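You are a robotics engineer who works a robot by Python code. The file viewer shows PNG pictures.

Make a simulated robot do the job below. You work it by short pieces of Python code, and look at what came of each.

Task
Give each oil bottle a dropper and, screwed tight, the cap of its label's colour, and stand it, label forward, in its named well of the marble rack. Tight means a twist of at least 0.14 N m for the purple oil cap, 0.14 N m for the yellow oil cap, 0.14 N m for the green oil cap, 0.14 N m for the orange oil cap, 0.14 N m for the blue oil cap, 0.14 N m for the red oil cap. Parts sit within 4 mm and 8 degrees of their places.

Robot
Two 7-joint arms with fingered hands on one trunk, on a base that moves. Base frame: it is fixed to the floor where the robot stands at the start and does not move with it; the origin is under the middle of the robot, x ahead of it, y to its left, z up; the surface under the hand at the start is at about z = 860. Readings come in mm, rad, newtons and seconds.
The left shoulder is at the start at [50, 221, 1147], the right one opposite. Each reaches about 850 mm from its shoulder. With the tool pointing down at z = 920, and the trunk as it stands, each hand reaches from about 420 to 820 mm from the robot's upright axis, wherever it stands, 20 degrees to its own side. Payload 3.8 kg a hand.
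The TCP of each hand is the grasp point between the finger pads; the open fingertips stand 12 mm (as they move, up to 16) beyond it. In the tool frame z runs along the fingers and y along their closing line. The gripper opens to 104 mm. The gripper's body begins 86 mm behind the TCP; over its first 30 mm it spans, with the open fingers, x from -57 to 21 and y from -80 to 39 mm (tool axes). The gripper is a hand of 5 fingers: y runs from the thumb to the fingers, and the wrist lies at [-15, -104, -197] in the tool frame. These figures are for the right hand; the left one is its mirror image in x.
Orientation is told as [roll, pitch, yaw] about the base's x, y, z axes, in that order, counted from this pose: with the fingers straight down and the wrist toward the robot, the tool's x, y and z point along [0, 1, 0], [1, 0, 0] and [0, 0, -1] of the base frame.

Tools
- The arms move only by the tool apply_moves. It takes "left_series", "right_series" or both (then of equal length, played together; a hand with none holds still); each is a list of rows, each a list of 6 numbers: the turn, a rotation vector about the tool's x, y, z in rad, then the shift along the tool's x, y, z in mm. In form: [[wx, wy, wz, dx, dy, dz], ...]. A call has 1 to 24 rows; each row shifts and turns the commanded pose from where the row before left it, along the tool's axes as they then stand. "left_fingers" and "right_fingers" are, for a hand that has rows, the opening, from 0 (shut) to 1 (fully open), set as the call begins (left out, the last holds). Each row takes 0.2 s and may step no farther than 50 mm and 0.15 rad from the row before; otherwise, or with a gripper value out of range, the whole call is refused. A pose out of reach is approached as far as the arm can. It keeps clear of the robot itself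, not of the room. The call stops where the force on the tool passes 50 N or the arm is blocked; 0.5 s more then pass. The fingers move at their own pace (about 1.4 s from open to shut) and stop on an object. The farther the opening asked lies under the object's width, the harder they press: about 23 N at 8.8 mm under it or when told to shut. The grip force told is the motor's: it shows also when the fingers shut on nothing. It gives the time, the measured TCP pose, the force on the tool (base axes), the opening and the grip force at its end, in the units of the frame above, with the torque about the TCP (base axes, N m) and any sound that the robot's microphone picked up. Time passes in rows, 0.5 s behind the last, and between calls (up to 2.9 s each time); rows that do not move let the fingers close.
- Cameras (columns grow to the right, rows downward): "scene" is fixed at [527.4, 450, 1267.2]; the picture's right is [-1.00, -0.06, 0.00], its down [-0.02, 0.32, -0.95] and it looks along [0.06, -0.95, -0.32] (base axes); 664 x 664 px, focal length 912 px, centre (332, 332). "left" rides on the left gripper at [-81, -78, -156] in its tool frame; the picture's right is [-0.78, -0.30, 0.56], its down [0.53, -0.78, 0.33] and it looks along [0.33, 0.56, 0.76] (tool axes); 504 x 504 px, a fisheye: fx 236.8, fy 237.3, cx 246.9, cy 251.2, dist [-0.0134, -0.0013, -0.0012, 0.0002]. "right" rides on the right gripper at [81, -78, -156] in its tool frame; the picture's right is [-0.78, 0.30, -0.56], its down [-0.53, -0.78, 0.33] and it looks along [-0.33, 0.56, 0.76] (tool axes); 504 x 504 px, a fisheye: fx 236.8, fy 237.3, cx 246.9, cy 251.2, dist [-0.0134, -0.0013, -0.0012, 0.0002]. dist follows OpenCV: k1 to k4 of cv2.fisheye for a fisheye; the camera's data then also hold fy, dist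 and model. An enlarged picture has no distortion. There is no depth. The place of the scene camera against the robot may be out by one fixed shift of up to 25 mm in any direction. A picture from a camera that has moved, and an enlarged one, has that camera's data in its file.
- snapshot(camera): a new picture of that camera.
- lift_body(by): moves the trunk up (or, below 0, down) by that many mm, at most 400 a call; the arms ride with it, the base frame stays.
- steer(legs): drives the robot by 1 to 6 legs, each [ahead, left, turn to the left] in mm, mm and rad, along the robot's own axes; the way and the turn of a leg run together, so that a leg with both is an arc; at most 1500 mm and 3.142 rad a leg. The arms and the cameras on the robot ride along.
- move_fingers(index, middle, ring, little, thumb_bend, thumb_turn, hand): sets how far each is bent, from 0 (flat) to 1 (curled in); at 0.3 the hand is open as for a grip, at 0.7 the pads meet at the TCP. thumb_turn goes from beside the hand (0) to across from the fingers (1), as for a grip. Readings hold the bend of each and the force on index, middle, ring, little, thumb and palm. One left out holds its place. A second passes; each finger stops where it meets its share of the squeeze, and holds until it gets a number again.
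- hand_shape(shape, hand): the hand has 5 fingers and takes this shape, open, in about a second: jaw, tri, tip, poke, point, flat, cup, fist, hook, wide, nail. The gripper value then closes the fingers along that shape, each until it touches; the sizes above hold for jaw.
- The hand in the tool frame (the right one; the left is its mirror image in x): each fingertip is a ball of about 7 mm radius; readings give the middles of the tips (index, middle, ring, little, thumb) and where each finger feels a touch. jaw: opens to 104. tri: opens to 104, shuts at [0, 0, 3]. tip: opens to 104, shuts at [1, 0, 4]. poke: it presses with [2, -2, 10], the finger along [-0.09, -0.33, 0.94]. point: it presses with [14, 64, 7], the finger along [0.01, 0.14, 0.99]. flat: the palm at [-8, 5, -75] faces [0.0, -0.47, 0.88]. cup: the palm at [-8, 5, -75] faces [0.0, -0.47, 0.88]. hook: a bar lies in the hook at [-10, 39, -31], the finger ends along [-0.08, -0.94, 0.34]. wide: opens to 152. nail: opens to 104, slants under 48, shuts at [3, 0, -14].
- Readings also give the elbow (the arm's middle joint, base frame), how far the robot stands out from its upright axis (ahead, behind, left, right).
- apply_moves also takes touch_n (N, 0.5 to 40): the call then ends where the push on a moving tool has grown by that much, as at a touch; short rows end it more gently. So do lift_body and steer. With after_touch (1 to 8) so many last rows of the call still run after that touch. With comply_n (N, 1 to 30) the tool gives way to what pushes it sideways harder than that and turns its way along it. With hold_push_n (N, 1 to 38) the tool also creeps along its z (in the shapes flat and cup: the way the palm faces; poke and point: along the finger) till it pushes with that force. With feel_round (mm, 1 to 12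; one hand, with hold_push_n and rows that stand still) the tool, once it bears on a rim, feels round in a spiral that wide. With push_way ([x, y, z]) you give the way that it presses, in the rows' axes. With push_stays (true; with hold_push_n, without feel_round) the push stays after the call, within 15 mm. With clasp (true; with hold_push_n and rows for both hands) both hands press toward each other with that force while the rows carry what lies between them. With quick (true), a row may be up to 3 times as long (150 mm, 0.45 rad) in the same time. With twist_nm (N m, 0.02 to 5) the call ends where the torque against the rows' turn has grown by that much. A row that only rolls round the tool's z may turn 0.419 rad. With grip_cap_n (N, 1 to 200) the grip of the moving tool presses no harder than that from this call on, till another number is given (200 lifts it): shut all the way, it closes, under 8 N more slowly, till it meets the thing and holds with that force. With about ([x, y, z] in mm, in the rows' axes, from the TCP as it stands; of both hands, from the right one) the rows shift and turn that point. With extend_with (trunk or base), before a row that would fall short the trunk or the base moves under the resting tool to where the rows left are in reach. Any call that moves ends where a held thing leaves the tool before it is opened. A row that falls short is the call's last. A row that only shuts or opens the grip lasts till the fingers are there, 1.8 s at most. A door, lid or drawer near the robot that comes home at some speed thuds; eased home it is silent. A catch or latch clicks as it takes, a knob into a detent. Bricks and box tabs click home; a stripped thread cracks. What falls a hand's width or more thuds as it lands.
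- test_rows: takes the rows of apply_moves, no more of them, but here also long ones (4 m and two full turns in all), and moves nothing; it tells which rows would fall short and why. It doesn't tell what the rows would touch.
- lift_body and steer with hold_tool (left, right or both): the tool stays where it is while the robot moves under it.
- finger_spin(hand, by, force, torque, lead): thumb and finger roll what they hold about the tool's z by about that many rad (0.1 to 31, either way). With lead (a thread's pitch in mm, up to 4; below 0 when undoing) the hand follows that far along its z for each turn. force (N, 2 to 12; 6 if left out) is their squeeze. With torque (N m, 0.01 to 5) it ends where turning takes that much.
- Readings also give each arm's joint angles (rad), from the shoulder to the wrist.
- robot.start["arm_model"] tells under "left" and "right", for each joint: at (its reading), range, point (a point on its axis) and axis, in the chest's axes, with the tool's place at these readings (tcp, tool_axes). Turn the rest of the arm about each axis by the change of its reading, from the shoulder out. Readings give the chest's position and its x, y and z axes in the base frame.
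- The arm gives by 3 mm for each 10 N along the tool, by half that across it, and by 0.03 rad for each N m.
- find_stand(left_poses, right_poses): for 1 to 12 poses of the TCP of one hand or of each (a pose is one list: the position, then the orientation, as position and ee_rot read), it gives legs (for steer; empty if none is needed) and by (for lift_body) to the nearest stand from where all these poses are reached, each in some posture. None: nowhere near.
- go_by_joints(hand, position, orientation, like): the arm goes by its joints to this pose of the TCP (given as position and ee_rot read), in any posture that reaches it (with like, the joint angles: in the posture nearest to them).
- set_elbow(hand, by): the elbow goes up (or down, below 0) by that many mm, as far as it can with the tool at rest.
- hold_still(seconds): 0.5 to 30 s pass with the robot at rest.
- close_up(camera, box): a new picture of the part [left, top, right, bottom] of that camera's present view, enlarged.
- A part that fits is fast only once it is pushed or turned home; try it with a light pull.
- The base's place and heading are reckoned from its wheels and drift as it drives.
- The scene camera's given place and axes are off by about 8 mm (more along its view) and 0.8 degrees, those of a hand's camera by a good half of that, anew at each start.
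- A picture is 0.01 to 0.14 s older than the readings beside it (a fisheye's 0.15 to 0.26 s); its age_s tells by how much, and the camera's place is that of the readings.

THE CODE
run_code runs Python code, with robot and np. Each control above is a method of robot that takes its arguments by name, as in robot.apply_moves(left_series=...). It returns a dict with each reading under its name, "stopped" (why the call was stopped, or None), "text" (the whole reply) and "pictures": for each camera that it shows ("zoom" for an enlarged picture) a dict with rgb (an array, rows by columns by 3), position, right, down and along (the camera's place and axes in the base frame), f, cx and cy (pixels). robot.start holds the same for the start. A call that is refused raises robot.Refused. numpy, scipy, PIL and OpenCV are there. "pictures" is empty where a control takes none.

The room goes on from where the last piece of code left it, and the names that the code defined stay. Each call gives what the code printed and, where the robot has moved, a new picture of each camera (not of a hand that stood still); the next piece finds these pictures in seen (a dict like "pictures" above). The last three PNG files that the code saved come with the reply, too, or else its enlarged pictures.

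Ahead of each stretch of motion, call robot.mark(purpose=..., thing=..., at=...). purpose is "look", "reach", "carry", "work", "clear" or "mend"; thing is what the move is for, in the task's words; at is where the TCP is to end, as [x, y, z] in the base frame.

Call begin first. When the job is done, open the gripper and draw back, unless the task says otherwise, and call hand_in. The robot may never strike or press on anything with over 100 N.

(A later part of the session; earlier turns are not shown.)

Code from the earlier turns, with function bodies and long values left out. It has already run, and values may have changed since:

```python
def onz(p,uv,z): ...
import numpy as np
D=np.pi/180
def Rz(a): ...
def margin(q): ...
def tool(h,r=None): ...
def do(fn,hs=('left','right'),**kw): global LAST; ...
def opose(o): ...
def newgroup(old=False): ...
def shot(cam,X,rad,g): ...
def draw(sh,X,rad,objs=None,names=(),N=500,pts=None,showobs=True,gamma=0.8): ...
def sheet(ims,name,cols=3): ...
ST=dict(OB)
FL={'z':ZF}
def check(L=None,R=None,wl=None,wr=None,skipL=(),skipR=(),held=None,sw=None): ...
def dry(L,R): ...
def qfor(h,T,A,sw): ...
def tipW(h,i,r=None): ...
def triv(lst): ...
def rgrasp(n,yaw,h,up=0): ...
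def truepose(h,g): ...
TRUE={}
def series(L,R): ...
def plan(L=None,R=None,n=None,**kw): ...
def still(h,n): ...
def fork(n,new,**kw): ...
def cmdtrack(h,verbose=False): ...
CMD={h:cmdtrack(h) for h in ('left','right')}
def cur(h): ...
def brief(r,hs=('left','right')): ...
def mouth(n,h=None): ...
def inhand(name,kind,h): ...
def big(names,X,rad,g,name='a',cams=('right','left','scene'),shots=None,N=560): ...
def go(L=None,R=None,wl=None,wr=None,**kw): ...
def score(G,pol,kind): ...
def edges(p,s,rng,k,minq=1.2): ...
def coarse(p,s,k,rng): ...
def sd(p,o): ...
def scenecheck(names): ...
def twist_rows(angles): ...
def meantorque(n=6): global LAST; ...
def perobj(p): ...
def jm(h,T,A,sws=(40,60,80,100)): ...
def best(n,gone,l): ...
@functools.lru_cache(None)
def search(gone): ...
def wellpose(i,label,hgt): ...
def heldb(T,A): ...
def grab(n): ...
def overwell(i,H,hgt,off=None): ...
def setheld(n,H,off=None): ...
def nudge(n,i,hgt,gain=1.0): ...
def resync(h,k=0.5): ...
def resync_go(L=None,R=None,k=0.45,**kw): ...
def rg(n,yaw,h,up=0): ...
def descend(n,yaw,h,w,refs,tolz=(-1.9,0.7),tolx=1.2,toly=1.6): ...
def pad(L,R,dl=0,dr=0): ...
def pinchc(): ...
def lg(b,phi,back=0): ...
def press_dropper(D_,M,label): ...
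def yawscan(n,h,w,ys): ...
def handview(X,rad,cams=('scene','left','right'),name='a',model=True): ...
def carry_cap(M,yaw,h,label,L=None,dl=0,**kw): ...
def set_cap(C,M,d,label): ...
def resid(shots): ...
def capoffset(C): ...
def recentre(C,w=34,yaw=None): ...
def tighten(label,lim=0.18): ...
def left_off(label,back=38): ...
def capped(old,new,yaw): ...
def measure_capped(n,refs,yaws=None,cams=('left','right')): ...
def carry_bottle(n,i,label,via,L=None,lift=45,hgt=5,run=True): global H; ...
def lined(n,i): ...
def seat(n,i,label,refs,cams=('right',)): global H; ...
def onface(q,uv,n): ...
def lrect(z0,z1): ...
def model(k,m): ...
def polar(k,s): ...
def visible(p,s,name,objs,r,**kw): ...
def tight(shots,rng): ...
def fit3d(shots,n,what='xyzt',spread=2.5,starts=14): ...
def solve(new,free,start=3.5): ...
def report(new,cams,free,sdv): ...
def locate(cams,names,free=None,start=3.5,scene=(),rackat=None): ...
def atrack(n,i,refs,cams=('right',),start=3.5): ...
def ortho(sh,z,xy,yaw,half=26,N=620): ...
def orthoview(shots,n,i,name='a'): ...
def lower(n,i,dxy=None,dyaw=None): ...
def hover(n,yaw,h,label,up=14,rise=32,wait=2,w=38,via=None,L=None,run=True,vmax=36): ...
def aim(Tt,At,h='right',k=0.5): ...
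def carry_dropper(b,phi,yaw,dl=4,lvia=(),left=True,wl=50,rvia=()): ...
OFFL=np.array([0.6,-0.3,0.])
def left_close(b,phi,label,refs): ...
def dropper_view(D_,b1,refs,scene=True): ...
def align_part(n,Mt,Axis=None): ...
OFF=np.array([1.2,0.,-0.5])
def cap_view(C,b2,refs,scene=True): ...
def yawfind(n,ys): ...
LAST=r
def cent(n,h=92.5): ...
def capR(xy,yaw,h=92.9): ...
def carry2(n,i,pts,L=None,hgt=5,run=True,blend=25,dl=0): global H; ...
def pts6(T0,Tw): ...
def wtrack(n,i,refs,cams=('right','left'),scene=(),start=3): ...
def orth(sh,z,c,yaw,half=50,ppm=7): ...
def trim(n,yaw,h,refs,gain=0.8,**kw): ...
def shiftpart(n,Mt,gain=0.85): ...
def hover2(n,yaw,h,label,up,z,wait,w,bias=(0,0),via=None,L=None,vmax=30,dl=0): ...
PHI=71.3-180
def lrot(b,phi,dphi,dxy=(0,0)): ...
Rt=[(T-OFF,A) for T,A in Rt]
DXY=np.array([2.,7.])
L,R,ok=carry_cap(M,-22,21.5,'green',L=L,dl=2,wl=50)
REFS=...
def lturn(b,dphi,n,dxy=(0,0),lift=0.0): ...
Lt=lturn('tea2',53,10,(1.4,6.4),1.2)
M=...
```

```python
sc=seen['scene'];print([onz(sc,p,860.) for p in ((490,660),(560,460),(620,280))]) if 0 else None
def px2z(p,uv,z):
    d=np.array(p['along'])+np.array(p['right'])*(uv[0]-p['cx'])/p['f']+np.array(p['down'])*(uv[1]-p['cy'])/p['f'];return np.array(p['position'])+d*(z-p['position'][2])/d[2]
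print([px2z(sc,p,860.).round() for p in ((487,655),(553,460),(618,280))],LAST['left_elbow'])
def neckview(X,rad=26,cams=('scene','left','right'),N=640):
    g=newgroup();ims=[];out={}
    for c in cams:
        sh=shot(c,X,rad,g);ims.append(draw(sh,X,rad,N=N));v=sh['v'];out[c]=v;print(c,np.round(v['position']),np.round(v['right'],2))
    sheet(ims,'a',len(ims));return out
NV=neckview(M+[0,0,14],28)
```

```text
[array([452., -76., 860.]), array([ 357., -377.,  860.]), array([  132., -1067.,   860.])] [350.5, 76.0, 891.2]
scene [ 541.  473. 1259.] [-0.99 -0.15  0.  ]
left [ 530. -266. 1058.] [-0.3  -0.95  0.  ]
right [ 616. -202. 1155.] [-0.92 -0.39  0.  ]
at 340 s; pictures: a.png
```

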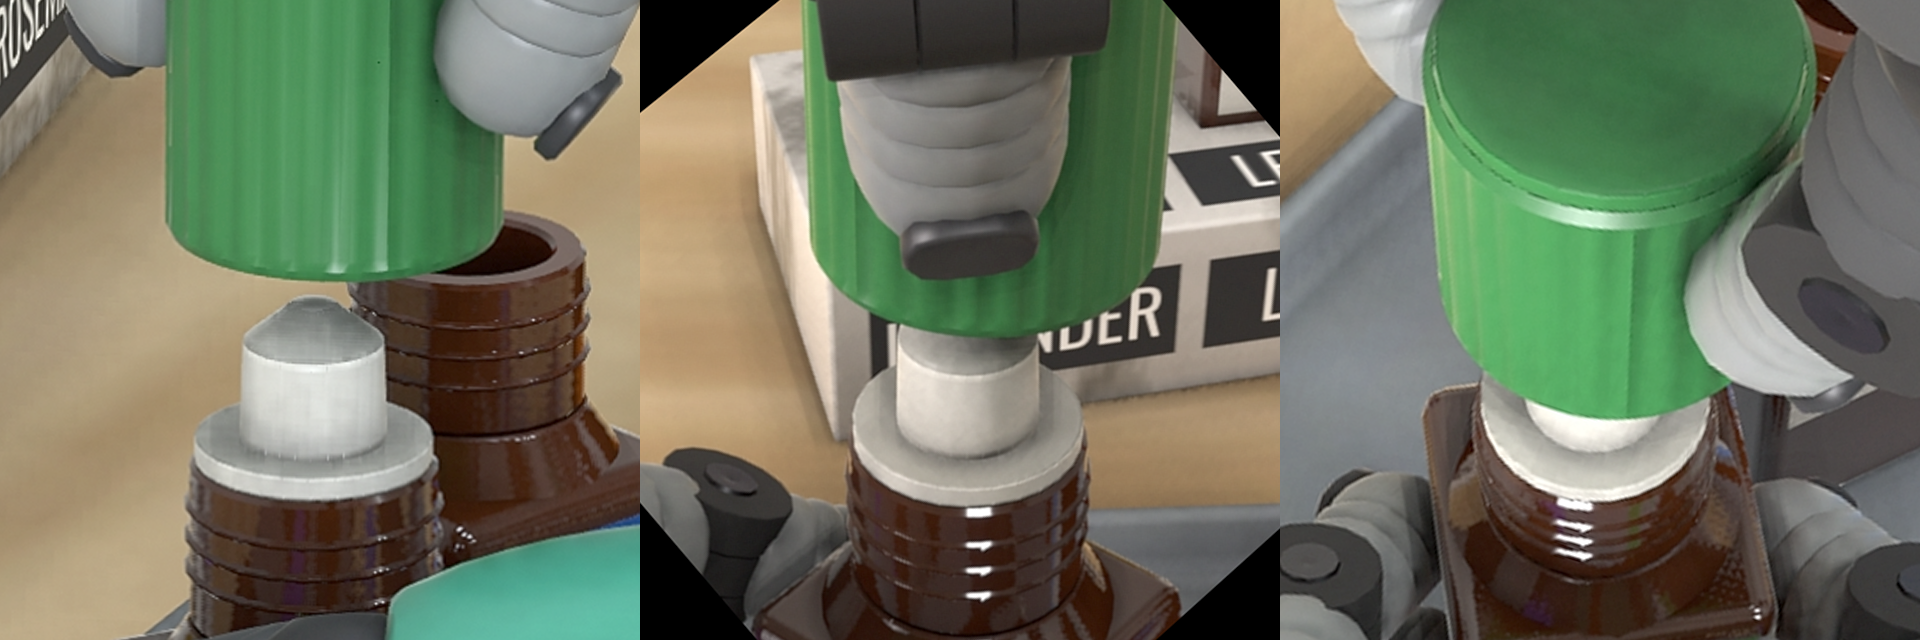

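```python
def cap_down(C,M,d,h1,label):
    T0,A0_=cur('right');dxy=np.r_[d,0];dz=ST[C]['z']-M[2]-h1
    _,R=plan(R=[(T0+dxy-[0,0,0.35*dz],A0_),(T0+dxy-[0,0,dz],A0_)],blend=3,vmax=7)
    robot.mark(purpose='work',thing=f'set the {label} oil cap on its bottle',at=(T0+dxy-[0,0,dz+h1+5]).round().tolist())
    z0=tool('right')[0][2];r=go(None,R);ST[C]['z']-=z0-tool('right')[0][2];ST[C]['xy']+=d
ST['tea2']['z']=FL['z'];M=mouth('tea2')
cap_down('C4',M,np.array([1.7,1.0]),6.5,'green')
NV=neckview(M+[0,0,3],24)
```

```text
t 340.9 stopped: None
  right [662.6, -308.9, 978.4] rpy [  0.2  -0.1 -21.9] F [-0.4, 0.4, -0.3] M [-0.02, 0.0, -0.01] w 24.6 grip 9.8 [9.2, 0.0, 0.0, 0.0, 9.2, 0.0]
     q [1.34, 0.705, -1.058, 1.955, 0.74, -1.766, 1.265] elbow [382.1, -542.0, 1070.5] tips [[1.3, 16.6, 4.0], [0.8, -21.0, 3.8]]
  > left_touch: [[-7.9, 14.4, 4.1], [8.9, 14.6, 4.5], -, -, [-0.4, -16.9, 2.9]]
  > right_touch: [[0.5, 12.9, 3.9], -, -, -, [0.8, -15.6, 3.5]]
    right read-aim [ 1.3   0.02 -1.14] aim [ 661.3  -308.92  979.54]
scene [ 541.  473. 1259.] [-0.99 -0.15  0.  ]
left [ 530. -266. 1058.] [-0.3  -0.95  0.  ]
right [ 618. -202. 1140.] [-0.93 -0.37  0.  ]
at 341 s; pictures: scene, right, a.png
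```

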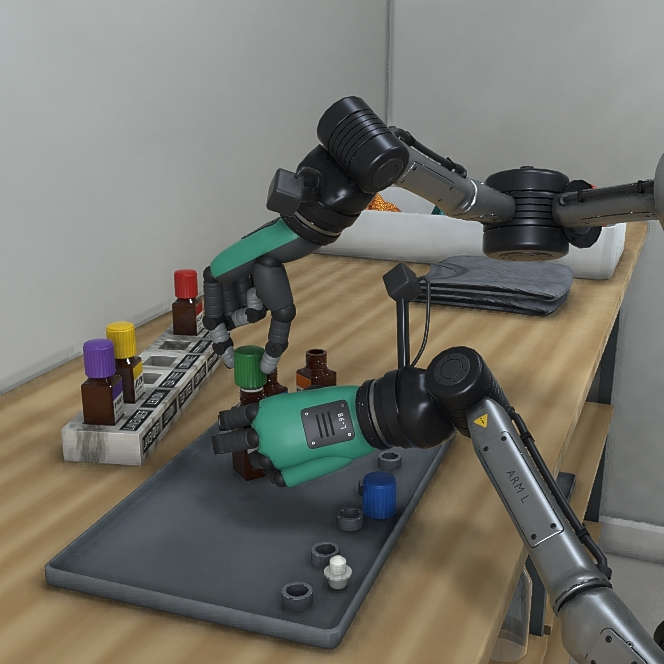

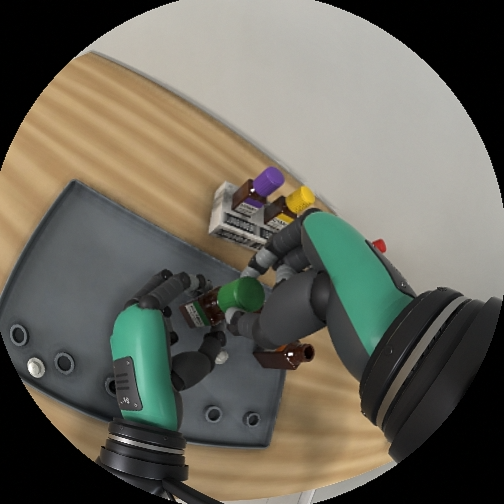

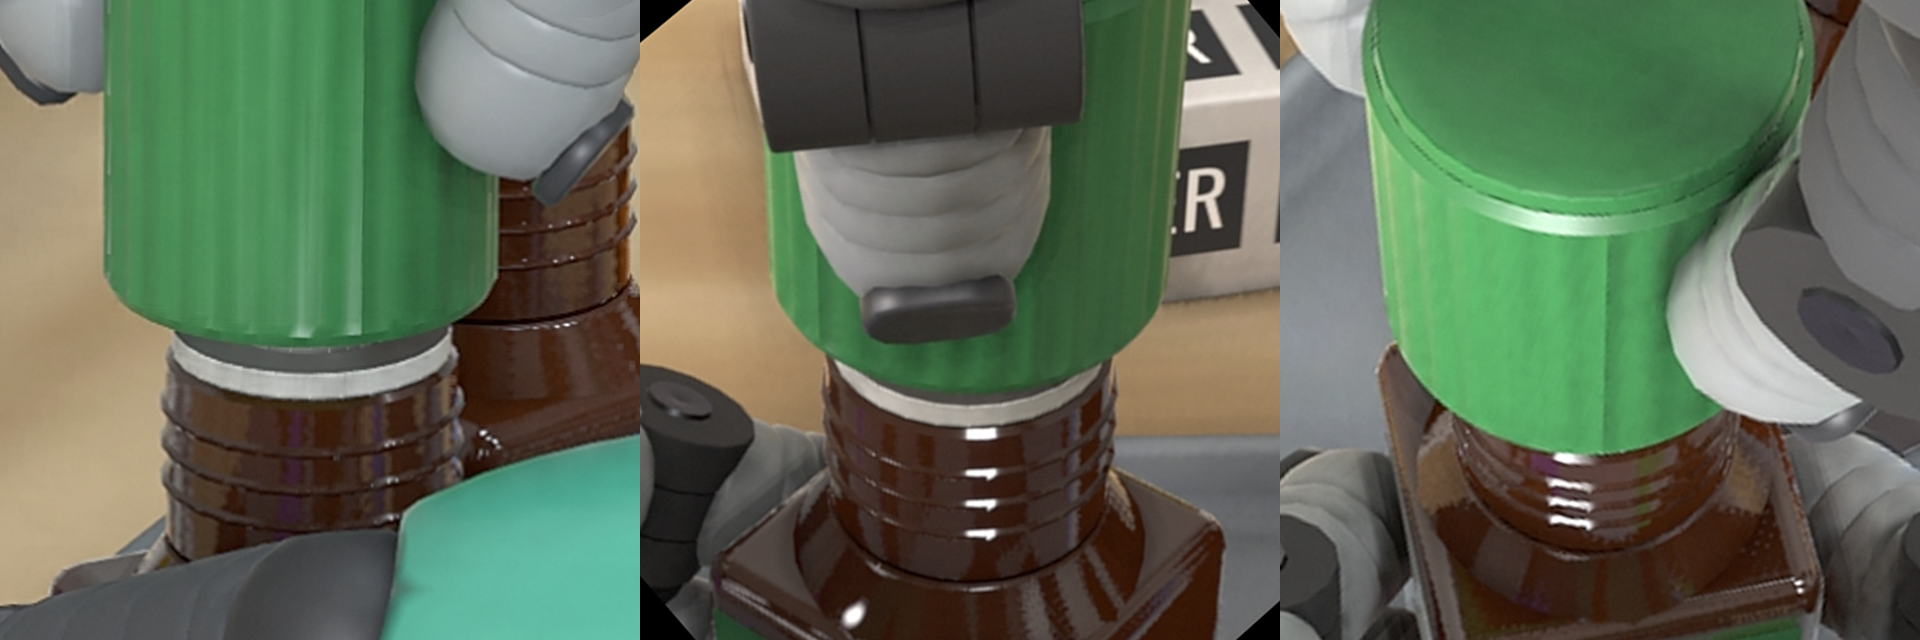

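```python
def cap_set(C,M,d):
    T0,A0_=cur('right');dxy=np.r_[d,0];z0=tool('right')[0][2];h0=ST[C]['z']-M[2]
    R=[(T0+dxy+[0,0,-z],A0_) for z in [1,h0-3]+[h0+z for z in(-1,1.5,4,6,8,10)]]
    r=go(None,R,touch_n=3);dz=z0-tool('right')[0][2];print('cap below mouth by',dz-h0);ST[C]['z']-=dz;ST[C]['xy']+=d;return dz-h0
cap_set('C4',M,np.array([-0.8,0.3]))
new=locate(['left','right'],['C4','tea2']+REFS,free={'C4':'xzt','tea2':'xyt'},scene=['C4']);capoffset('C4');big(['C4','tea2'],M+[0,0,10],40,new[0]['g'],shots=new)
```

```text
t 343.2 stopped: stopped in row 8 (right hand): the force on the tool changed by as much as was asked; the commanded pose now lies on the row's line, as far along as the tool got
  right [662.3, -308.3, 967.6] rpy [  0.3  -0.2 -21.9] F [-0.4, -0.5, 3.0] M [-0.01, 0.0, 0.0] w 24.2 grip 10.3 [9.6, 0.0, 0.0, 0.1, 9.6, 0.1]
     q [1.316, 0.709, -1.068, 1.962, 0.719, -1.751, 1.276] elbow [380.4, -540.4, 1065.9] tips [[-0.4, 16.8, 3.2], [-0.4, -20.7, 2.0]]
  > left_touch: [[-8.1, 14.2, 3.8], [8.0, 15.0, 4.0], -, -, [-1.5, -17.3, 2.7]]
  > right_touch: [[-0.1, 13.0, 4.5], -, -, -, [0.9, -15.1, 2.0]]
  > stopped in row 8 (right hand): the force on the tool changed by as much as was asked; the commanded pose now lies on the row's line, as far along as the tool got
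    right read-aim [1.8  0.32 0.34] aim [ 660.5  -308.62  967.26]
cap below mouth by 5.522989578162878
left true [ 659.64 -304.66  912.06] minus read [ 0.94  0.04 -0.74] [ 0.04 -0.04  0.13]
right true [ 662.73 -308.6   967.34] minus read [ 0.43 -0.3  -0.26] [-0.01 -0.09 -0.01]
[('L', 'C4', 116, 0.09), ('L', 'tea2', 99, 0.13), ('L', 'pep', 322, 0.2), ('L', 'd6', 69, 0.08), ('L', 'ora', 140, 0.15), ('L', 'blue', 15, 0.58), ('L', 'r4', 69, 0.32), ('R', 'C4', 129, 0.05), ('R', 'tea2', 156, 0.14), ('R', 'd6', 18, 0.02), ('R', 'ora', 139, 0.18), ('R', 'r4', 10, 0.37), ('S', 'C4', 111, 0.12)]
C4 [ 660.83 -308.29] z 944.98 yaw 0 tilt [-0.29 -0.16]
tea2 [ 660.39 -308.33] z 865.07 yaw 123.6 tilt [-0.55  0.02]
cap in tool [-0.44 -1.88  2.35]
at 343 s; pictures: scene, right, a.png
```

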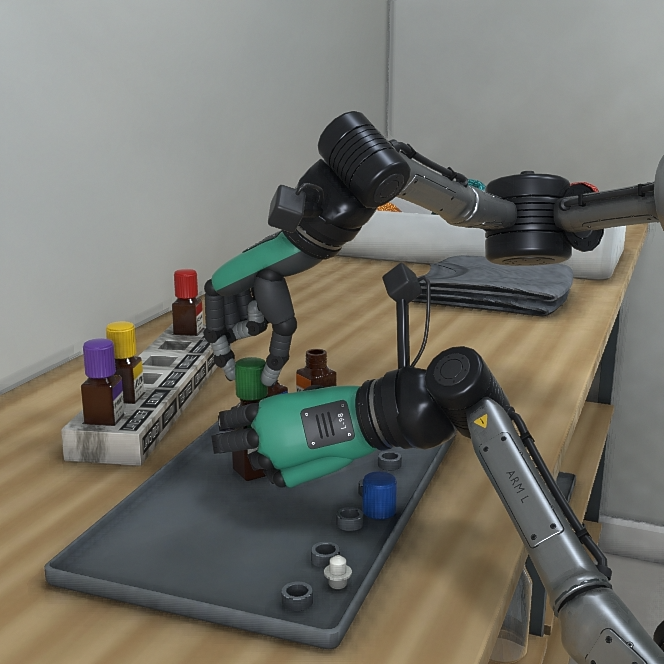

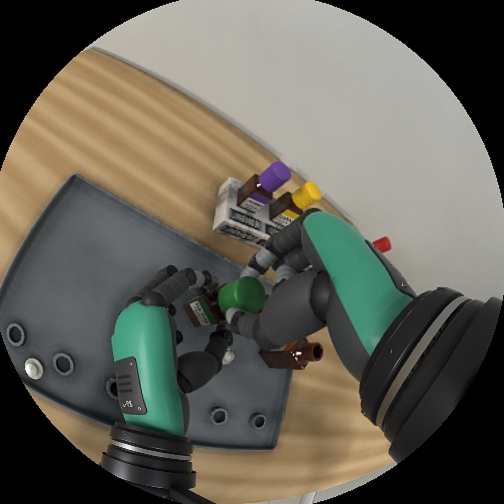

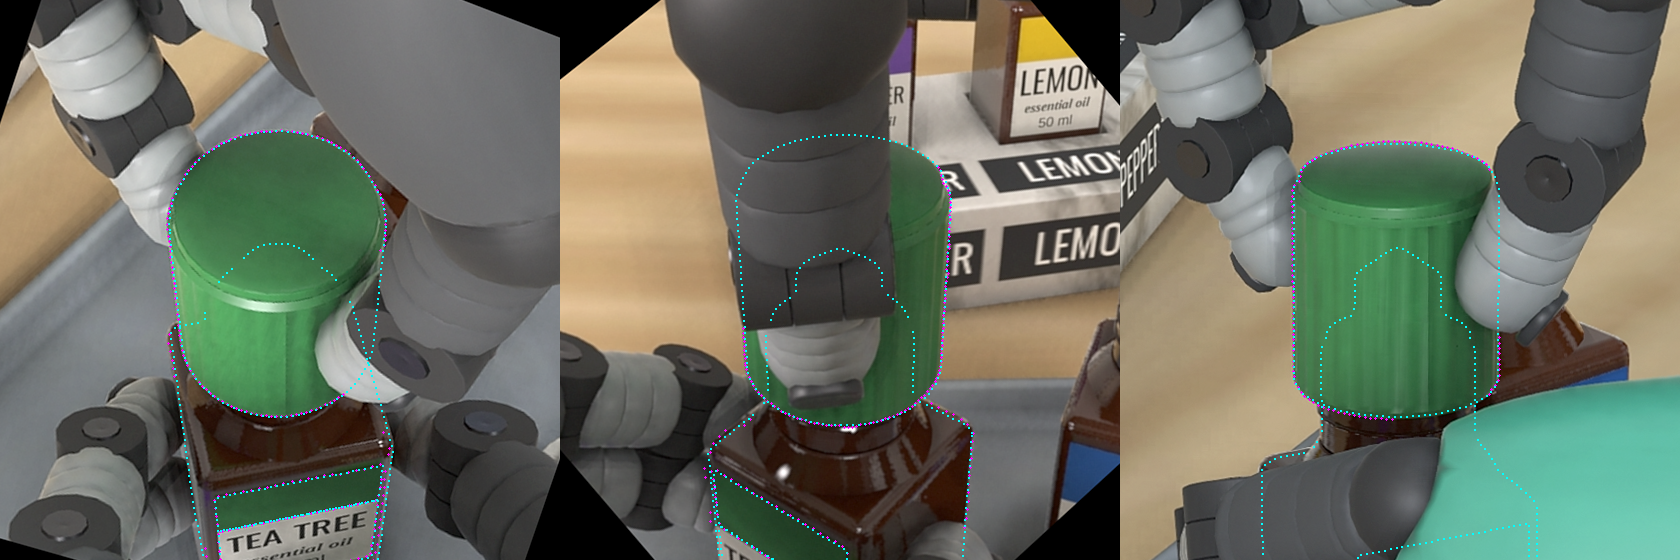

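```python
print(LAST['t'],tool('right')[0])
robot.mark(purpose='work',thing='screw the green oil cap tight',at=(cur('right')[0]-[0,0,7]).round().tolist())
r=do('finger_spin',hand='right',by=15,force=9,torque=0.09,lead=3.8);CMD['right']=tool('right')
ST['C4']['z']=937.7
new=locate(['left','right'],['C4','tea2']+REFS,free={'C4':'xzt','tea2':'xyt'},scene=['C4']);capoffset('C4');big(['C4','tea2'],M+[0,0,5],40,new[0]['g'],shots=new)
```

```text
343.2 [ 662.3 -308.3  967.6]
t 375.4 stopped: the twist at the wrist rose to the torque asked for
  left [658.7, -304.6, 912.7] rpy [-63.3   0.1  34. ] F [-1.1, -0.2, 1.8] M [-0.01, 0.0, -0.01] w 25.5 grip 14.9 [6.8, 6.3, 0.0, 0.1, 13.4, 0.0]
     q [0.6, 0.091, -1.009, 1.813, -0.482, -1.19, 2.217] elbow [350.5, 76.0, 891.2] tips [[-9.4, 18.9, 3.3], [9.0, 18.4, 3.9], [-0.6, -23.4, 3.0]]
  right [660.9, -307.9, 960.8] rpy [  0.2  -0.2 -21.9] F [0.5, 1.0, 1.2] M [0.03, -0.02, 0.03] w 33.6 grip 0.1 [0.0, 0.1, 0.0, 0.1, 0.0, 0.1]
     q [1.302, 0.712, -1.073, 1.963, 0.709, -1.738, 1.281] elbow [381.0, -542.2, 1063.1] tips [[-0.1, 24.3, 3.8], [0.8, -24.0, 2.4]]
  > left_touch: [[-9.1, 13.4, 4.0], [9.0, 13.9, 3.7], -, -, [-1.4, -18.0, 3.1]]
  > fingers rolled: 12.374
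  > strokes: 16
left true [ 659.58 -304.03  912.76] minus read [0.88 0.57 0.06] [ 0.11 -0.03 -0.38]
right true [ 662.19 -307.94  959.94] minus read [ 1.29 -0.04 -0.86] [-0.03  0.09  0.04]
[('L', 'C4', 75, 0.07), ('L', 'tea2', 97, 0.19), ('L', 'pep', 316, 0.28), ('L', 'd6', 39, 0.22), ('L', 'ora', 139, 0.29), ('L', 'blue', 21, 0.57), ('L', 'r4', 58, 0.26), ('R', 'C4', 141, 0.07), ('R', 'tea2', 161, 0.14), ('R', 'pep', 14, 0.03), ('R', 'd6', 16, 0.06), ('R', 'ora', 125, 0.12), ('S', 'C4', 104, 0.09)]
C4 [ 660.74 -308.94] z 938.38 yaw 0 tilt [0.81 0.45]
tea2 [ 659.29 -308.55] z 865.07 yaw 122.3 tilt [0.03 1.38]
cap in tool [-1.47 -0.97  1.55]
at 375 s; pictures: scene, right, a.png
```

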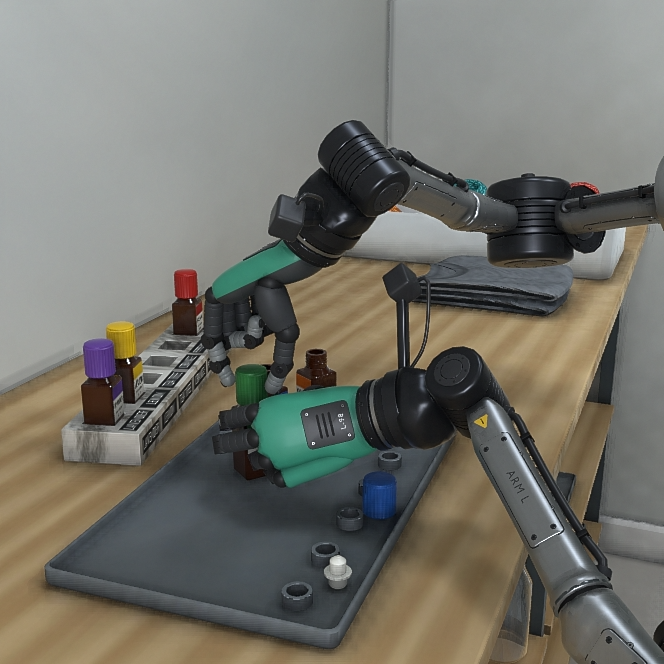

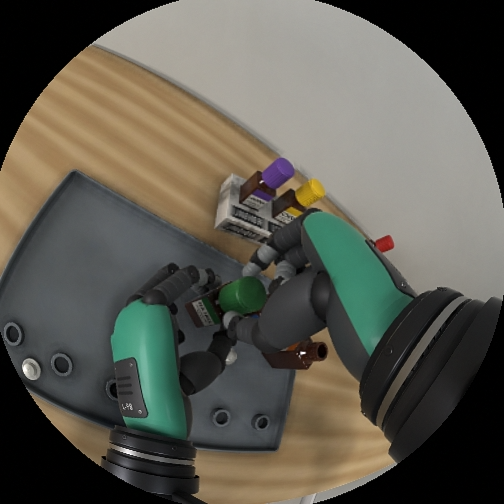

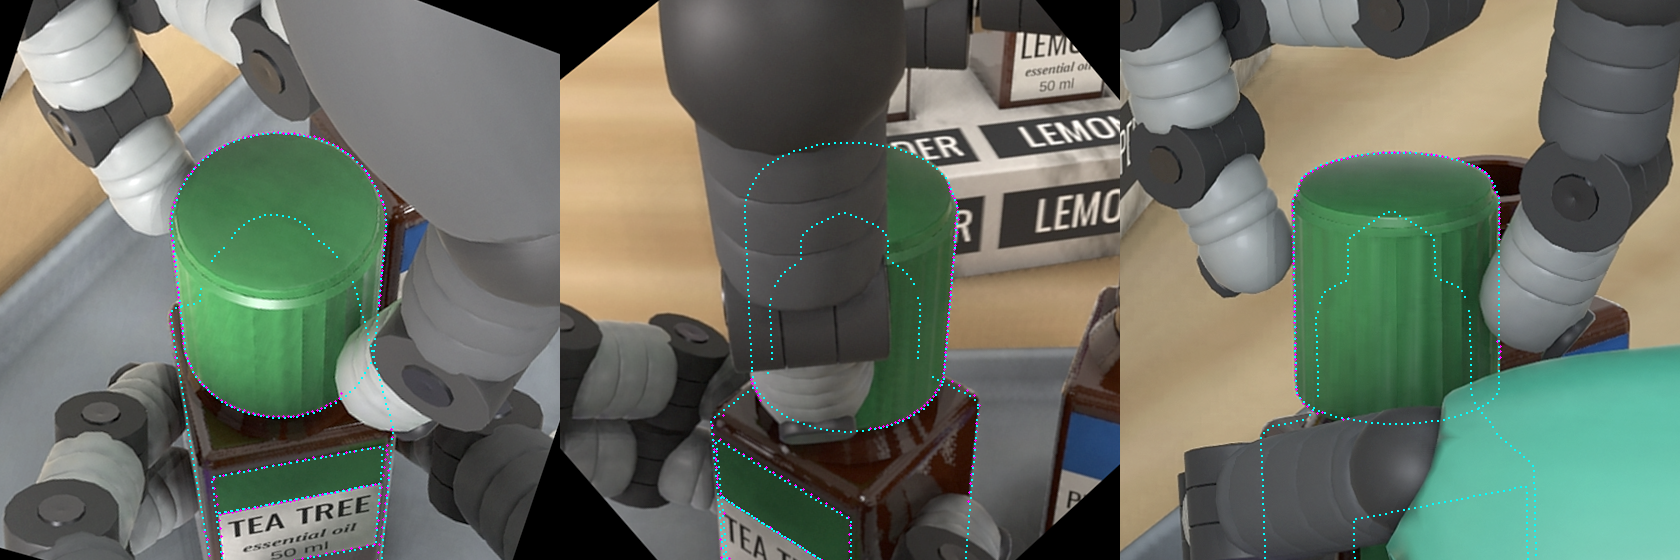

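```python
Tc,Ac=cur('right');Tn=Tc+Ac@np.array([-1.3,-0.7,-0.5])
r=go(None,[(Tn,Ac)]*3,wr=0,grip_cap_n=24)
new=locate(['left','right'],['C4','tea2']+REFS,free={'C4':'xzt','tea2':'xyt'},scene=['C4']);capoffset('C4');big(['C4','tea2'],M+[0,0,5],40,new[0]['g'],shots=new)
Rt=twist_rows(np.arange(1,13)*0.04);check(None,Rt,wr=24,skipR=['floor','tea2','C4']);dry(None,Rt)
```

```text
t 376.4 stopped: None
  right [659.7, -309.4, 961.1] rpy [  0.3  -0.2 -21.9] F [0.9, 1.1, 0.0] M [0.0, -0.05, -0.03] w 20.4 grip 14.7 [22.0, 0.0, 0.1, 0.0, 20.5, 0.1]
     q [1.3, 0.717, -1.072, 1.969, 0.709, -1.738, 1.281] elbow [378.3, -542.6, 1062.3] tips [[0.4, 17.7, 4.1], [0.5, -18.5, 3.2]]
  > left_mean force: [-0.77, -1.24, 1.82]
  > left_touch: [[-8.4, 13.8, 3.8], [9.2, 13.7, 3.8], -, -, [0.3, -18.3, 3.0]]
  > right_mean force: [1.04, 1.06, 0.28]
  > right_touch: [[-0.9, 13.6, 3.9], -, -, -, [-0.8, -15.1, 3.3]]
    right read-aim [-0.06 -0.55 -0.19] aim [ 659.76 -308.85  961.29]
left true [ 659.76 -305.34  912.2 ] minus read [ 1.16 -0.04 -0.9 ] [-0.    0.08 -0.17]
right true [ 659.98 -310.14  960.75] minus read [ 0.28 -0.74 -0.35] [0.11 0.03 0.02]
[('L', 'C4', 107, 0.06), ('L', 'tea2', 96, 0.13), ('L', 'pep', 321, 0.2), ('L', 'd6', 69, 0.1), ('L', 'ora', 140, 0.14), ('L', 'blue', 23, 0.32), ('L', 'r4', 74, 0.3), ('R', 'C4', 124, 0.03), ('R', 'tea2', 161, 0.14), ('R', 'd6', 14, 0.06), ('R', 'ora', 120, 0.15), ('S', 'C4', 88, 0.09)]
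C4 [ 659.97 -310.39] z 938.22 yaw 0 tilt [ 0.86 -0.4 ]
tea2 [ 659.4  -308.94] z 865.07 yaw 122.4 tilt [0.76 0.45]
cap in tool [-0.25  0.08  2.53]
right sw 70 clear [(36, 'pep'), (35, 'pep'), (34, 'pep'), (34, 'pep'), (33, 'pep'), (32, 'pep'), (31, 'pep'), (31, 'pep'), (30, 'pep'), (29, 'pep'), (28, 'pep'), (28, 'pep')] 
   joint margin [0.23, 0.21, 0.18, 0.15, 0.13, 0.1, 0.08, 0.05, 0.03, 0.01, -0.02, -0.04]
hand-hand [16, 15, 15, 15, 15, 15, 15, 16, 17, 17, 19, 20]
['every row is in reach']
at 376 s; pictures: scene, right, a.png
```

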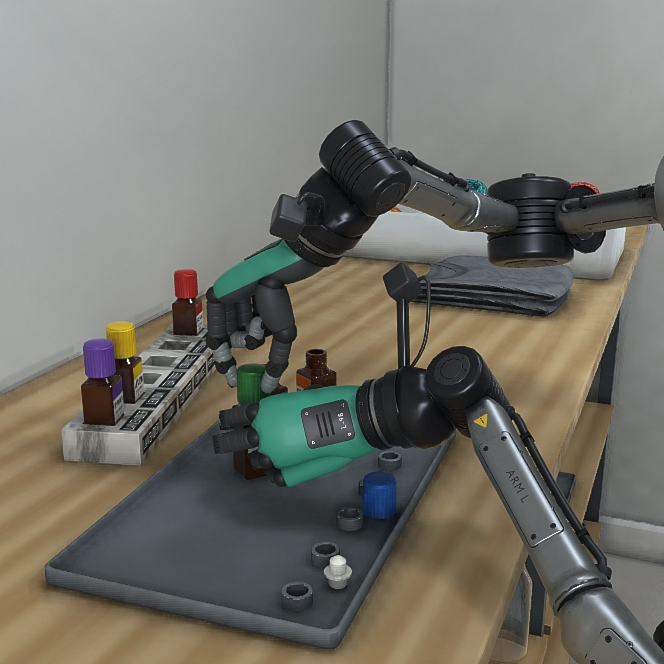

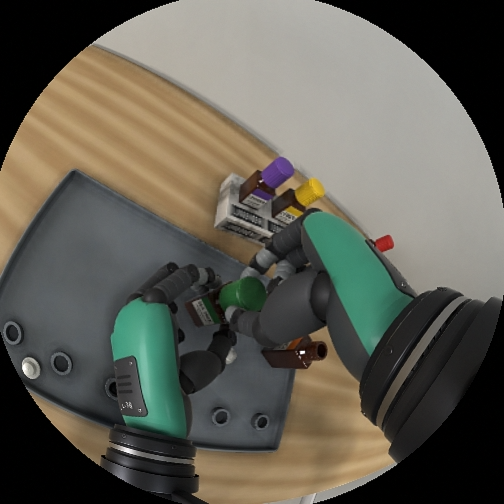

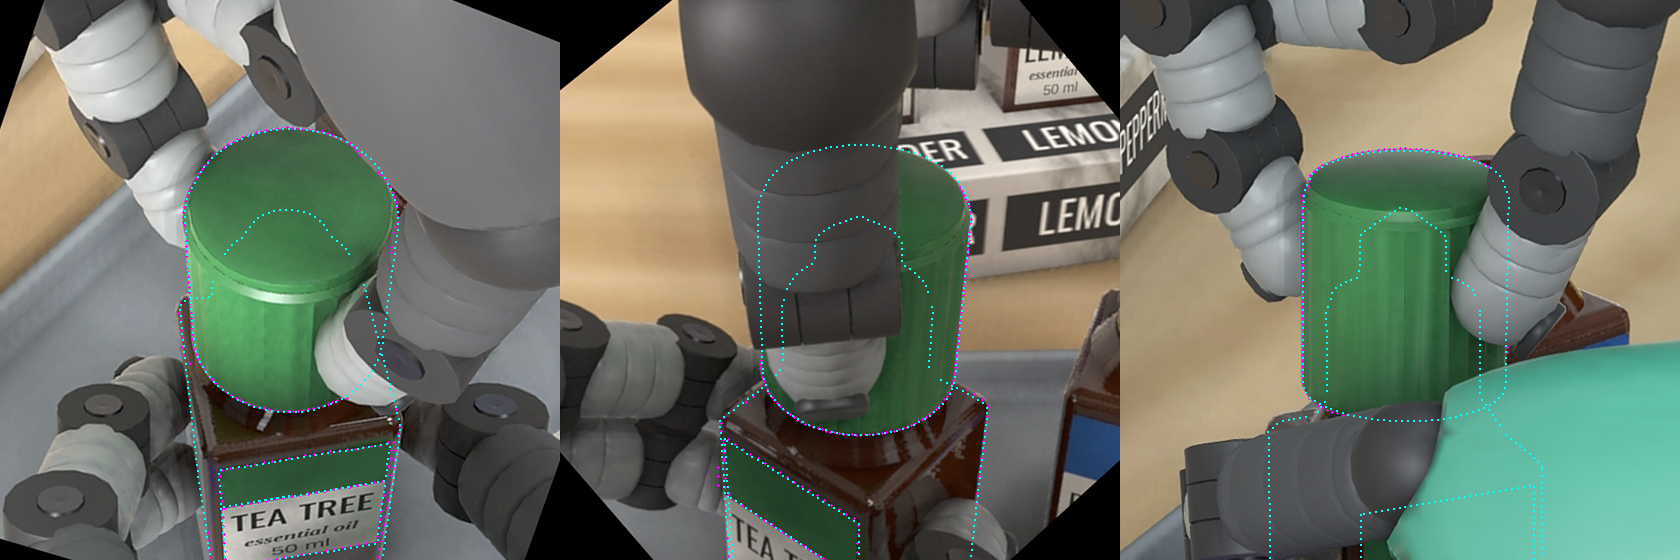

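```python
def twist(lim=0.18,n=11):
    y0=np.degrees(LAST['right_ee_rot'][2])
    r=go(None,twist_rows(np.arange(1,n+1)*0.04),twist_nm=lim)
    if r['stopped']: CMD['right']=tool('right')
    print('turned',y0-np.degrees(LAST['right_ee_rot'][2]),'left',r['left_wrist_torque'],r['left_force']);meantorque(2)
twist()
new=locate(['left','right'],['C4','tea2']+REFS,free={'C4':'xzt','tea2':'xyt'},scene=['C4']);capoffset('C4');big(['C4','tea2'],M+[0,0,5],40,new[0]['g'],shots=new)
```

```text
t 379.6 stopped: stopped in row 11 (right hand): the torque grew by the amount asked; the commanded pose is now the measured one
  right [661.0, -307.4, 961.6] rpy [  0.3  -0.4 -44.1] F [2.1, 1.3, 1.2] M [-0.01, -0.08, 0.2] w 18.6 grip 23.2 [23.6, 0.1, 0.1, 0.0, 20.1, 0.1]
     q [1.358, 0.588, -1.141, 1.861, 0.66, -1.974, 1.621] elbow [402.2, -510.5, 1069.8] tips [[-0.2, 16.4, 4.1], [-0.8, -18.0, 3.8]]
  > left_touch: [[-7.4, 14.5, 2.9], [9.5, 15.3, 3.6], -, -, [0.6, -16.8, 2.9]]
  > right_touch: [[-0.4, 12.6, 3.8], -, -, -, [-1.1, -13.7, 2.8]]
  > stopped in row 11 (right hand): the torque grew by the amount asked; the commanded pose is now the measured one
    right read-aim [0.96 1.3  0.3 ] aim [ 660.04 -308.7   961.3 ]
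turned 22.173466671562856 left [0.04, -0.07, -0.19] [-1.2, -0.4, 3.0]
right [0.18 0.19] mean M [ 0.01 -0.04  0.18] F [1.95 2.1  0.65]
left [-0.19 -0.23] mean M [ 0.06 -0.07 -0.21] F [-0.45 -1.7   1.65]
left true [ 660.49 -306.95  912.5 ] minus read [ 2.29 -0.95 -0.9 ] [-0.03  0.   -0.21]
right true [ 660.95 -308.84  959.73] minus read [-0.35 -0.94 -1.87] [ 0.01 -0.01 -0.02]
[('L', 'C4', 139, 0.06), ('L', 'tea2', 95, 0.16), ('L', 'pep', 323, 0.2), ('L', 'd6', 70, 0.11), ('L', 'ora', 142, 0.13), ('L', 'blue', 24, 0.32), ('L', 'r4', 77, 0.31), ('R', 'C4', 92, 0.05), ('R', 'tea2', 131, 0.15), ('S', 'C4', 77, 0.09)]
C4 [ 658.47 -311.13] z 938.32 yaw 0 tilt [ 1.19 -2.87]
tea2 [ 662.45 -308.59] z 865.07 yaw 116.2 tilt [ 1.88 -3.51]
cap in tool [-3.37 -0.21  1.39]
at 381 s; pictures: scene, right, a.png
```

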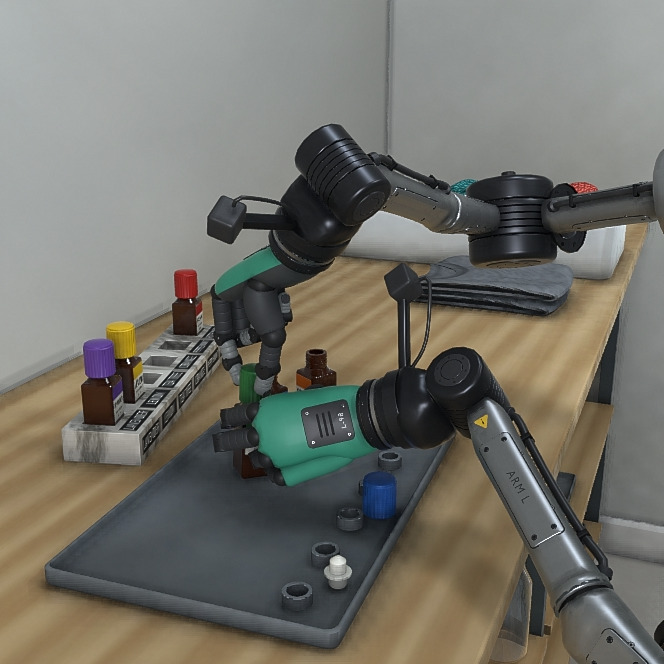

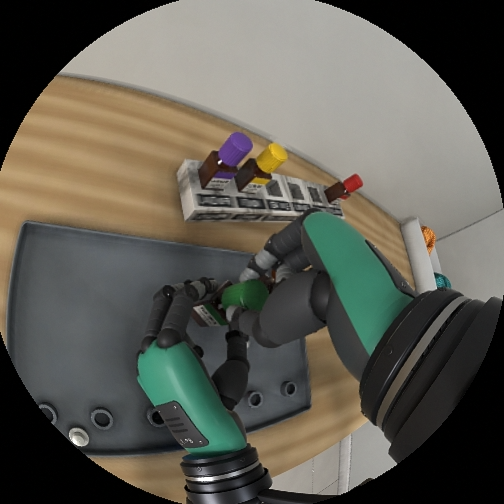

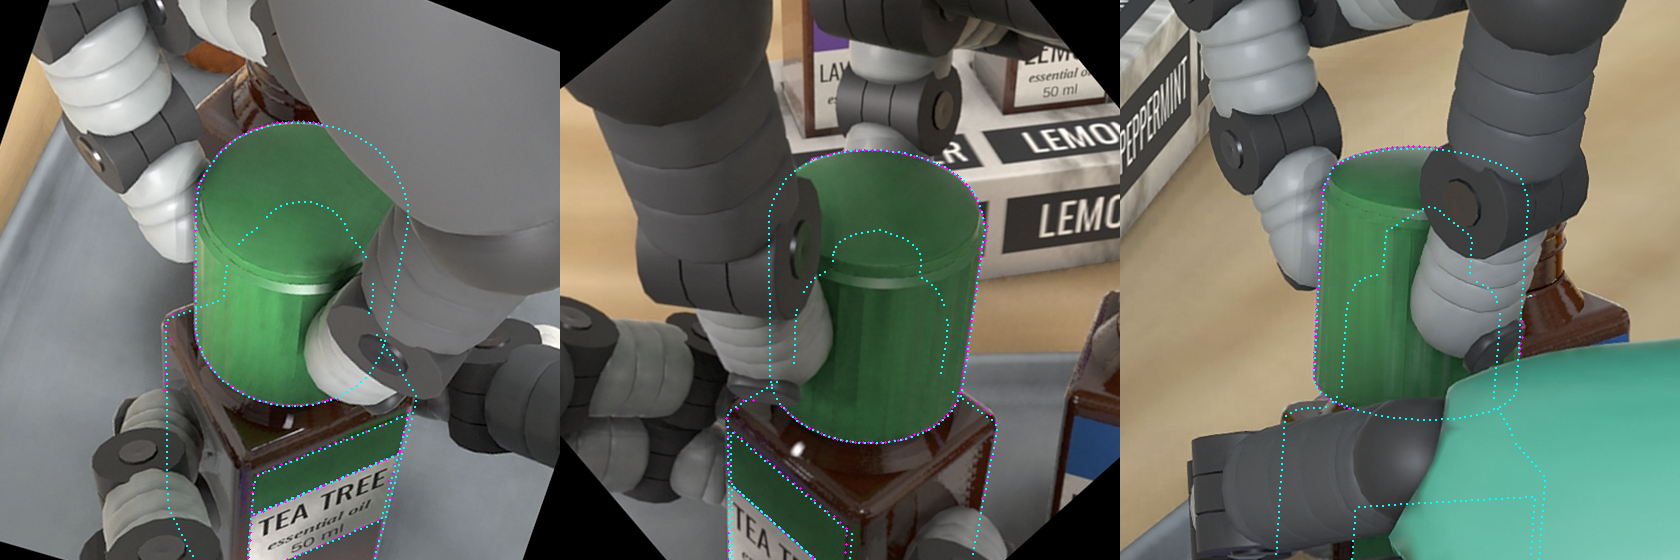

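```python
T0,A0_=tool('right');Tc,Ac=cur('right');Tn=T0+A0_@np.array([-2.0,0,-1.0])
robot.mark(purpose='mend',thing='centre the pinch on the green oil cap',at=Tn.round().tolist())
r=go(None,[(Tc,Ac),(Tc+0.6*(Tn-Tc),Ac),(Tn,Ac)],wr=34)
capped(['C4','tea2'],'tea3',122);ST['tea3']['xy']=np.array([660.5,-308.6])
REFS=['pep','d6','ora','lav3','lemon3']
new=measure_capped('tea3',REFS);e=cent('tea3')
```

```text
t 382.5 stopped: None
  right [659.1, -310.0, 962.3] rpy [  0.3  -0.3 -44.2] F [0.4, 0.1, 0.5] M [0.01, 0.01, -0.04] w 36.4 grip 0.0 [0.0, 0.0, 0.0, 0.0, 0.0, 0.1]
     q [1.408, 0.611, -1.19, 1.868, 0.71, -1.957, 1.653] elbow [402.6, -520.1, 1080.5] tips [[0.0, 24.8, 4.8], [0.4, -25.0, 3.5]]
  > left_touch: [[-8.5, 14.9, 4.0], [9.5, 14.3, 4.0], -, -, [-1.9, -18.2, 2.8]]
    right read-aim [-0.81 -0.66 -0.29] aim [ 659.91 -309.34  962.59]
left true [ 660.02 -307.29  912.45] minus read [ 0.92 -0.19  0.15] [ 0.05 -0.02 -0.  ]
right true [ 660.86 -310.46  960.4 ] minus read [ 1.76 -0.46 -1.9 ] [0.2  0.01 0.05]
[('L', 'tea3', 129, 0.3), ('L', 'pep', 313, 0.18), ('L', 'd6', 69, 0.1), ('L', 'ora', 140, 0.2), ('L', 'lav3', 28, 0.35), ('R', 'tea3', 181, 0.26), ('R', 'pep', 49, 0.32), ('R', 'lav3', 194, 0.15), ('R', 'lemon3', 206, 0.18), ('S', 'tea3', 98, 0.08)]
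tea3 [ 658.22 -309.71] z 866.3 yaw 123.2 tilt [0.39 2.59]
left true [ 660.02 -307.29  912.45] minus read [ 0.92 -0.19  0.15] [ 0.06 -0.01 -0.01]
right true [ 660.83 -310.5   960.4 ] minus read [ 1.73 -0.5  -1.9 ] [0.2  0.01 0.06]
[('L', 'tea3', 127, 0.28), ('L', 'pep', 314, 0.18), ('L', 'd6', 69, 0.1), ('L', 'ora', 140, 0.2), ('L', 'lav3', 27, 0.38), ('R', 'tea3', 184, 0.21), ('R', 'pep', 49, 0.32), ('R', 'lav3', 194, 0.15), ('R', 'lemon3', 204, 0.18), ('S', 'tea3', 99, 0.09)]
tea3 [ 658.13 -309.57] z 866.31 yaw 123.3 tilt [0.48 2.64]
[('L', 'tea3', 127, 0.28), ('L', 'pep', 314, 0.18), ('L', 'd6', 69, 0.1), ('L', 'ora', 140, 0.2), ('L', 'lav3', 27, 0.38), ('R', 'tea3', 184, 0.21), ('R', 'pep', 49, 0.32), ('R', 'lav3', 194, 0.15), ('R', 'lemon3', 204, 0.18), ('S', 'tea3', 99, 0.09)]
cap in tool [1.19 1.01 1.71]
at 382 s; pictures: scene, right, a.png
```

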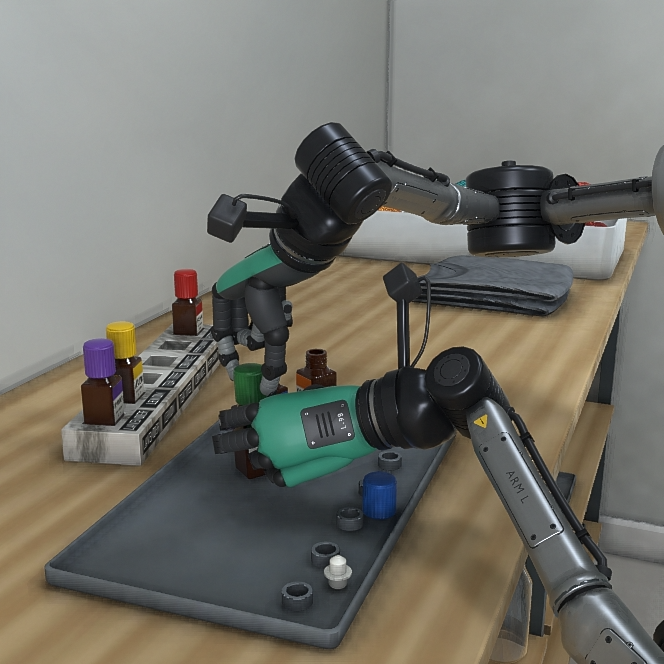

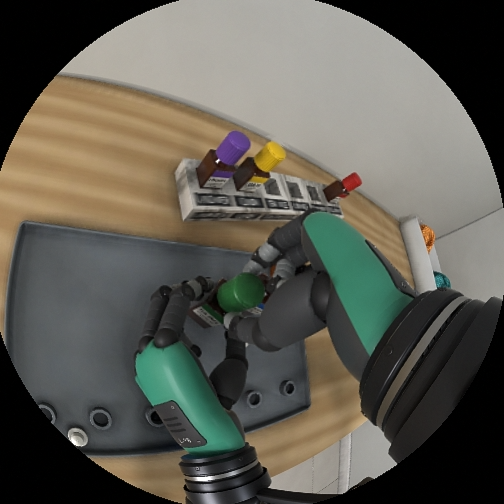

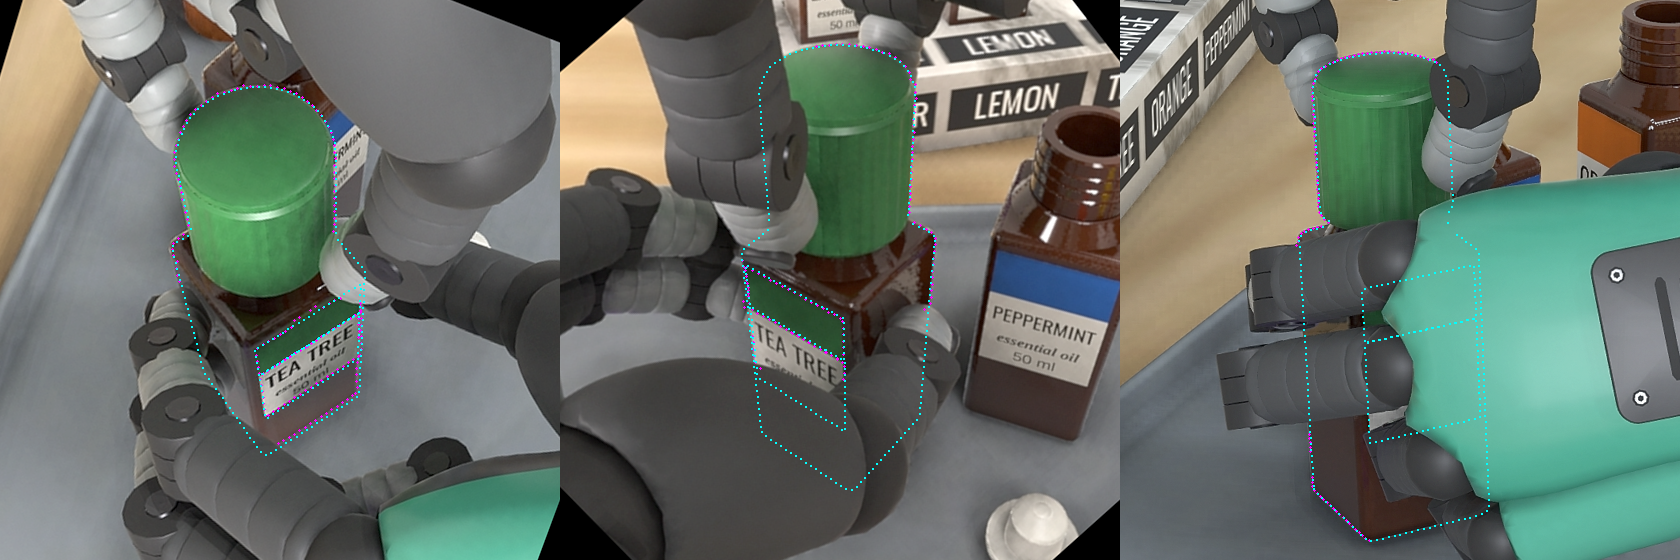

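```python
TL,AL=cur('left');L,_=plan(L=[(TL-AL[:,2]*42+[0,0,5],AL)],vmax=20);L=still('left',2)+L
check(L,None,wl=52,skipL=['floor','tea3'])
if dry(L,None):
    r=left_off('tea tree',42) if 0 else None
    robot.mark(purpose='clear',thing='tea tree oil bottle (left hand lets go)',at=L[-1][0].round().tolist())
    r=resync_go(L,None,wl=52)
    ST['tea3'].update(z=FL['z'],tilt=np.zeros(2),xy=np.array([658.4,-309.6]))
    new=measure_capped('tea3',REFS);e=cent('tea3')
```

```text
left sw 32 clear [(19, 'pep'), (19, 'pep'), (23, 'pep'), (32, 'blue'), (39, 'blue'), (39, 'blue'), (40, 'blue')] 
   joint margin [0.49, 0.49, 0.5, 0.52, 0.55, 0.53, 0.52]
hand-hand [16, 16, 17, 18, 21, 22, 22]
['every row is in reach']
t 385.2 stopped: None
  left [636.9, -275.7, 938.3] rpy [-63.3   0.2  33.7] F [0.6, -0.5, -0.1] M [-0.02, -0.03, 0.0] w 51.8 grip 0.0 [0.1, 0.0, 0.0, 0.1, 0.0, 0.0]
     q [0.553, 0.169, -0.981, 2.002, -0.445, -1.262, 2.15] elbow [341.2, 102.3, 886.9] tips [[-9.1, 31.5, 3.9], [8.7, 33.2, 3.9], [-0.2, -34.4, 2.7]]
    left read-aim [-1.1  -1.01  1.18] aim [ 638.   -274.69  937.12]
left true [ 639.05 -276.51  937.04] minus read [ 2.15 -0.81 -1.26] [ 0.12 -0.01 -0.05]
right true [ 660.43 -310.28  961.34] minus read [ 1.43 -0.18 -0.96] [ 0.17 -0.06  0.1 ]
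[('L', 'tea3', 166, 0.29), ('L', 'pep', 338, 0.19), ('L', 'd6', 61, 0.08), ('L', 'ora', 155, 0.16), ('R', 'tea3', 190, 0.21), ('R', 'pep', 35, 0.36), ('R', 'lav3', 194, 0.14), ('R', 'lemon3', 204, 0.18), ('S', 'tea3', 136, 0.09)]
tea3 [ 659.63 -310.19] z 865.36 yaw 123.7 tilt [0.18 0.  ]
left true [ 639.04 -276.51  937.05] minus read [ 2.14 -0.81 -1.25] [ 0.12 -0.01 -0.04]
right true [ 660.4  -310.28  961.37] minus read [ 1.4  -0.18 -0.93] [ 0.17 -0.06  0.11]
[('L', 'tea3', 165, 0.28), ('L', 'pep', 338, 0.19), ('L', 'd6', 60, 0.08), ('L', 'ora', 154, 0.17), ('R', 'tea3', 190, 0.2), ('R', 'pep', 35, 0.37), ('R', 'lav3', 195, 0.14), ('R', 'lemon3', 204, 0.18), ('S', 'tea3', 136, 0.08)]
tea3 [ 659.65 -310.25] z 865.34 yaw 123.7 tilt [0.13 0.  ]
[('L', 'tea3', 165, 0.28), ('L', 'pep', 338, 0.19), ('L', 'd6', 60, 0.08), ('L', 'ora', 154, 0.17), ('R', 'tea3', 190, 0.2), ('R', 'pep', 35, 0.37), ('R', 'lav3', 195, 0.14), ('R', 'lemon3', 204, 0.18), ('S', 'tea3', 136, 0.08)]
cap in tool [-0.68 -0.43  3.52]
at 385 s; pictures: scene, left, a.png
```

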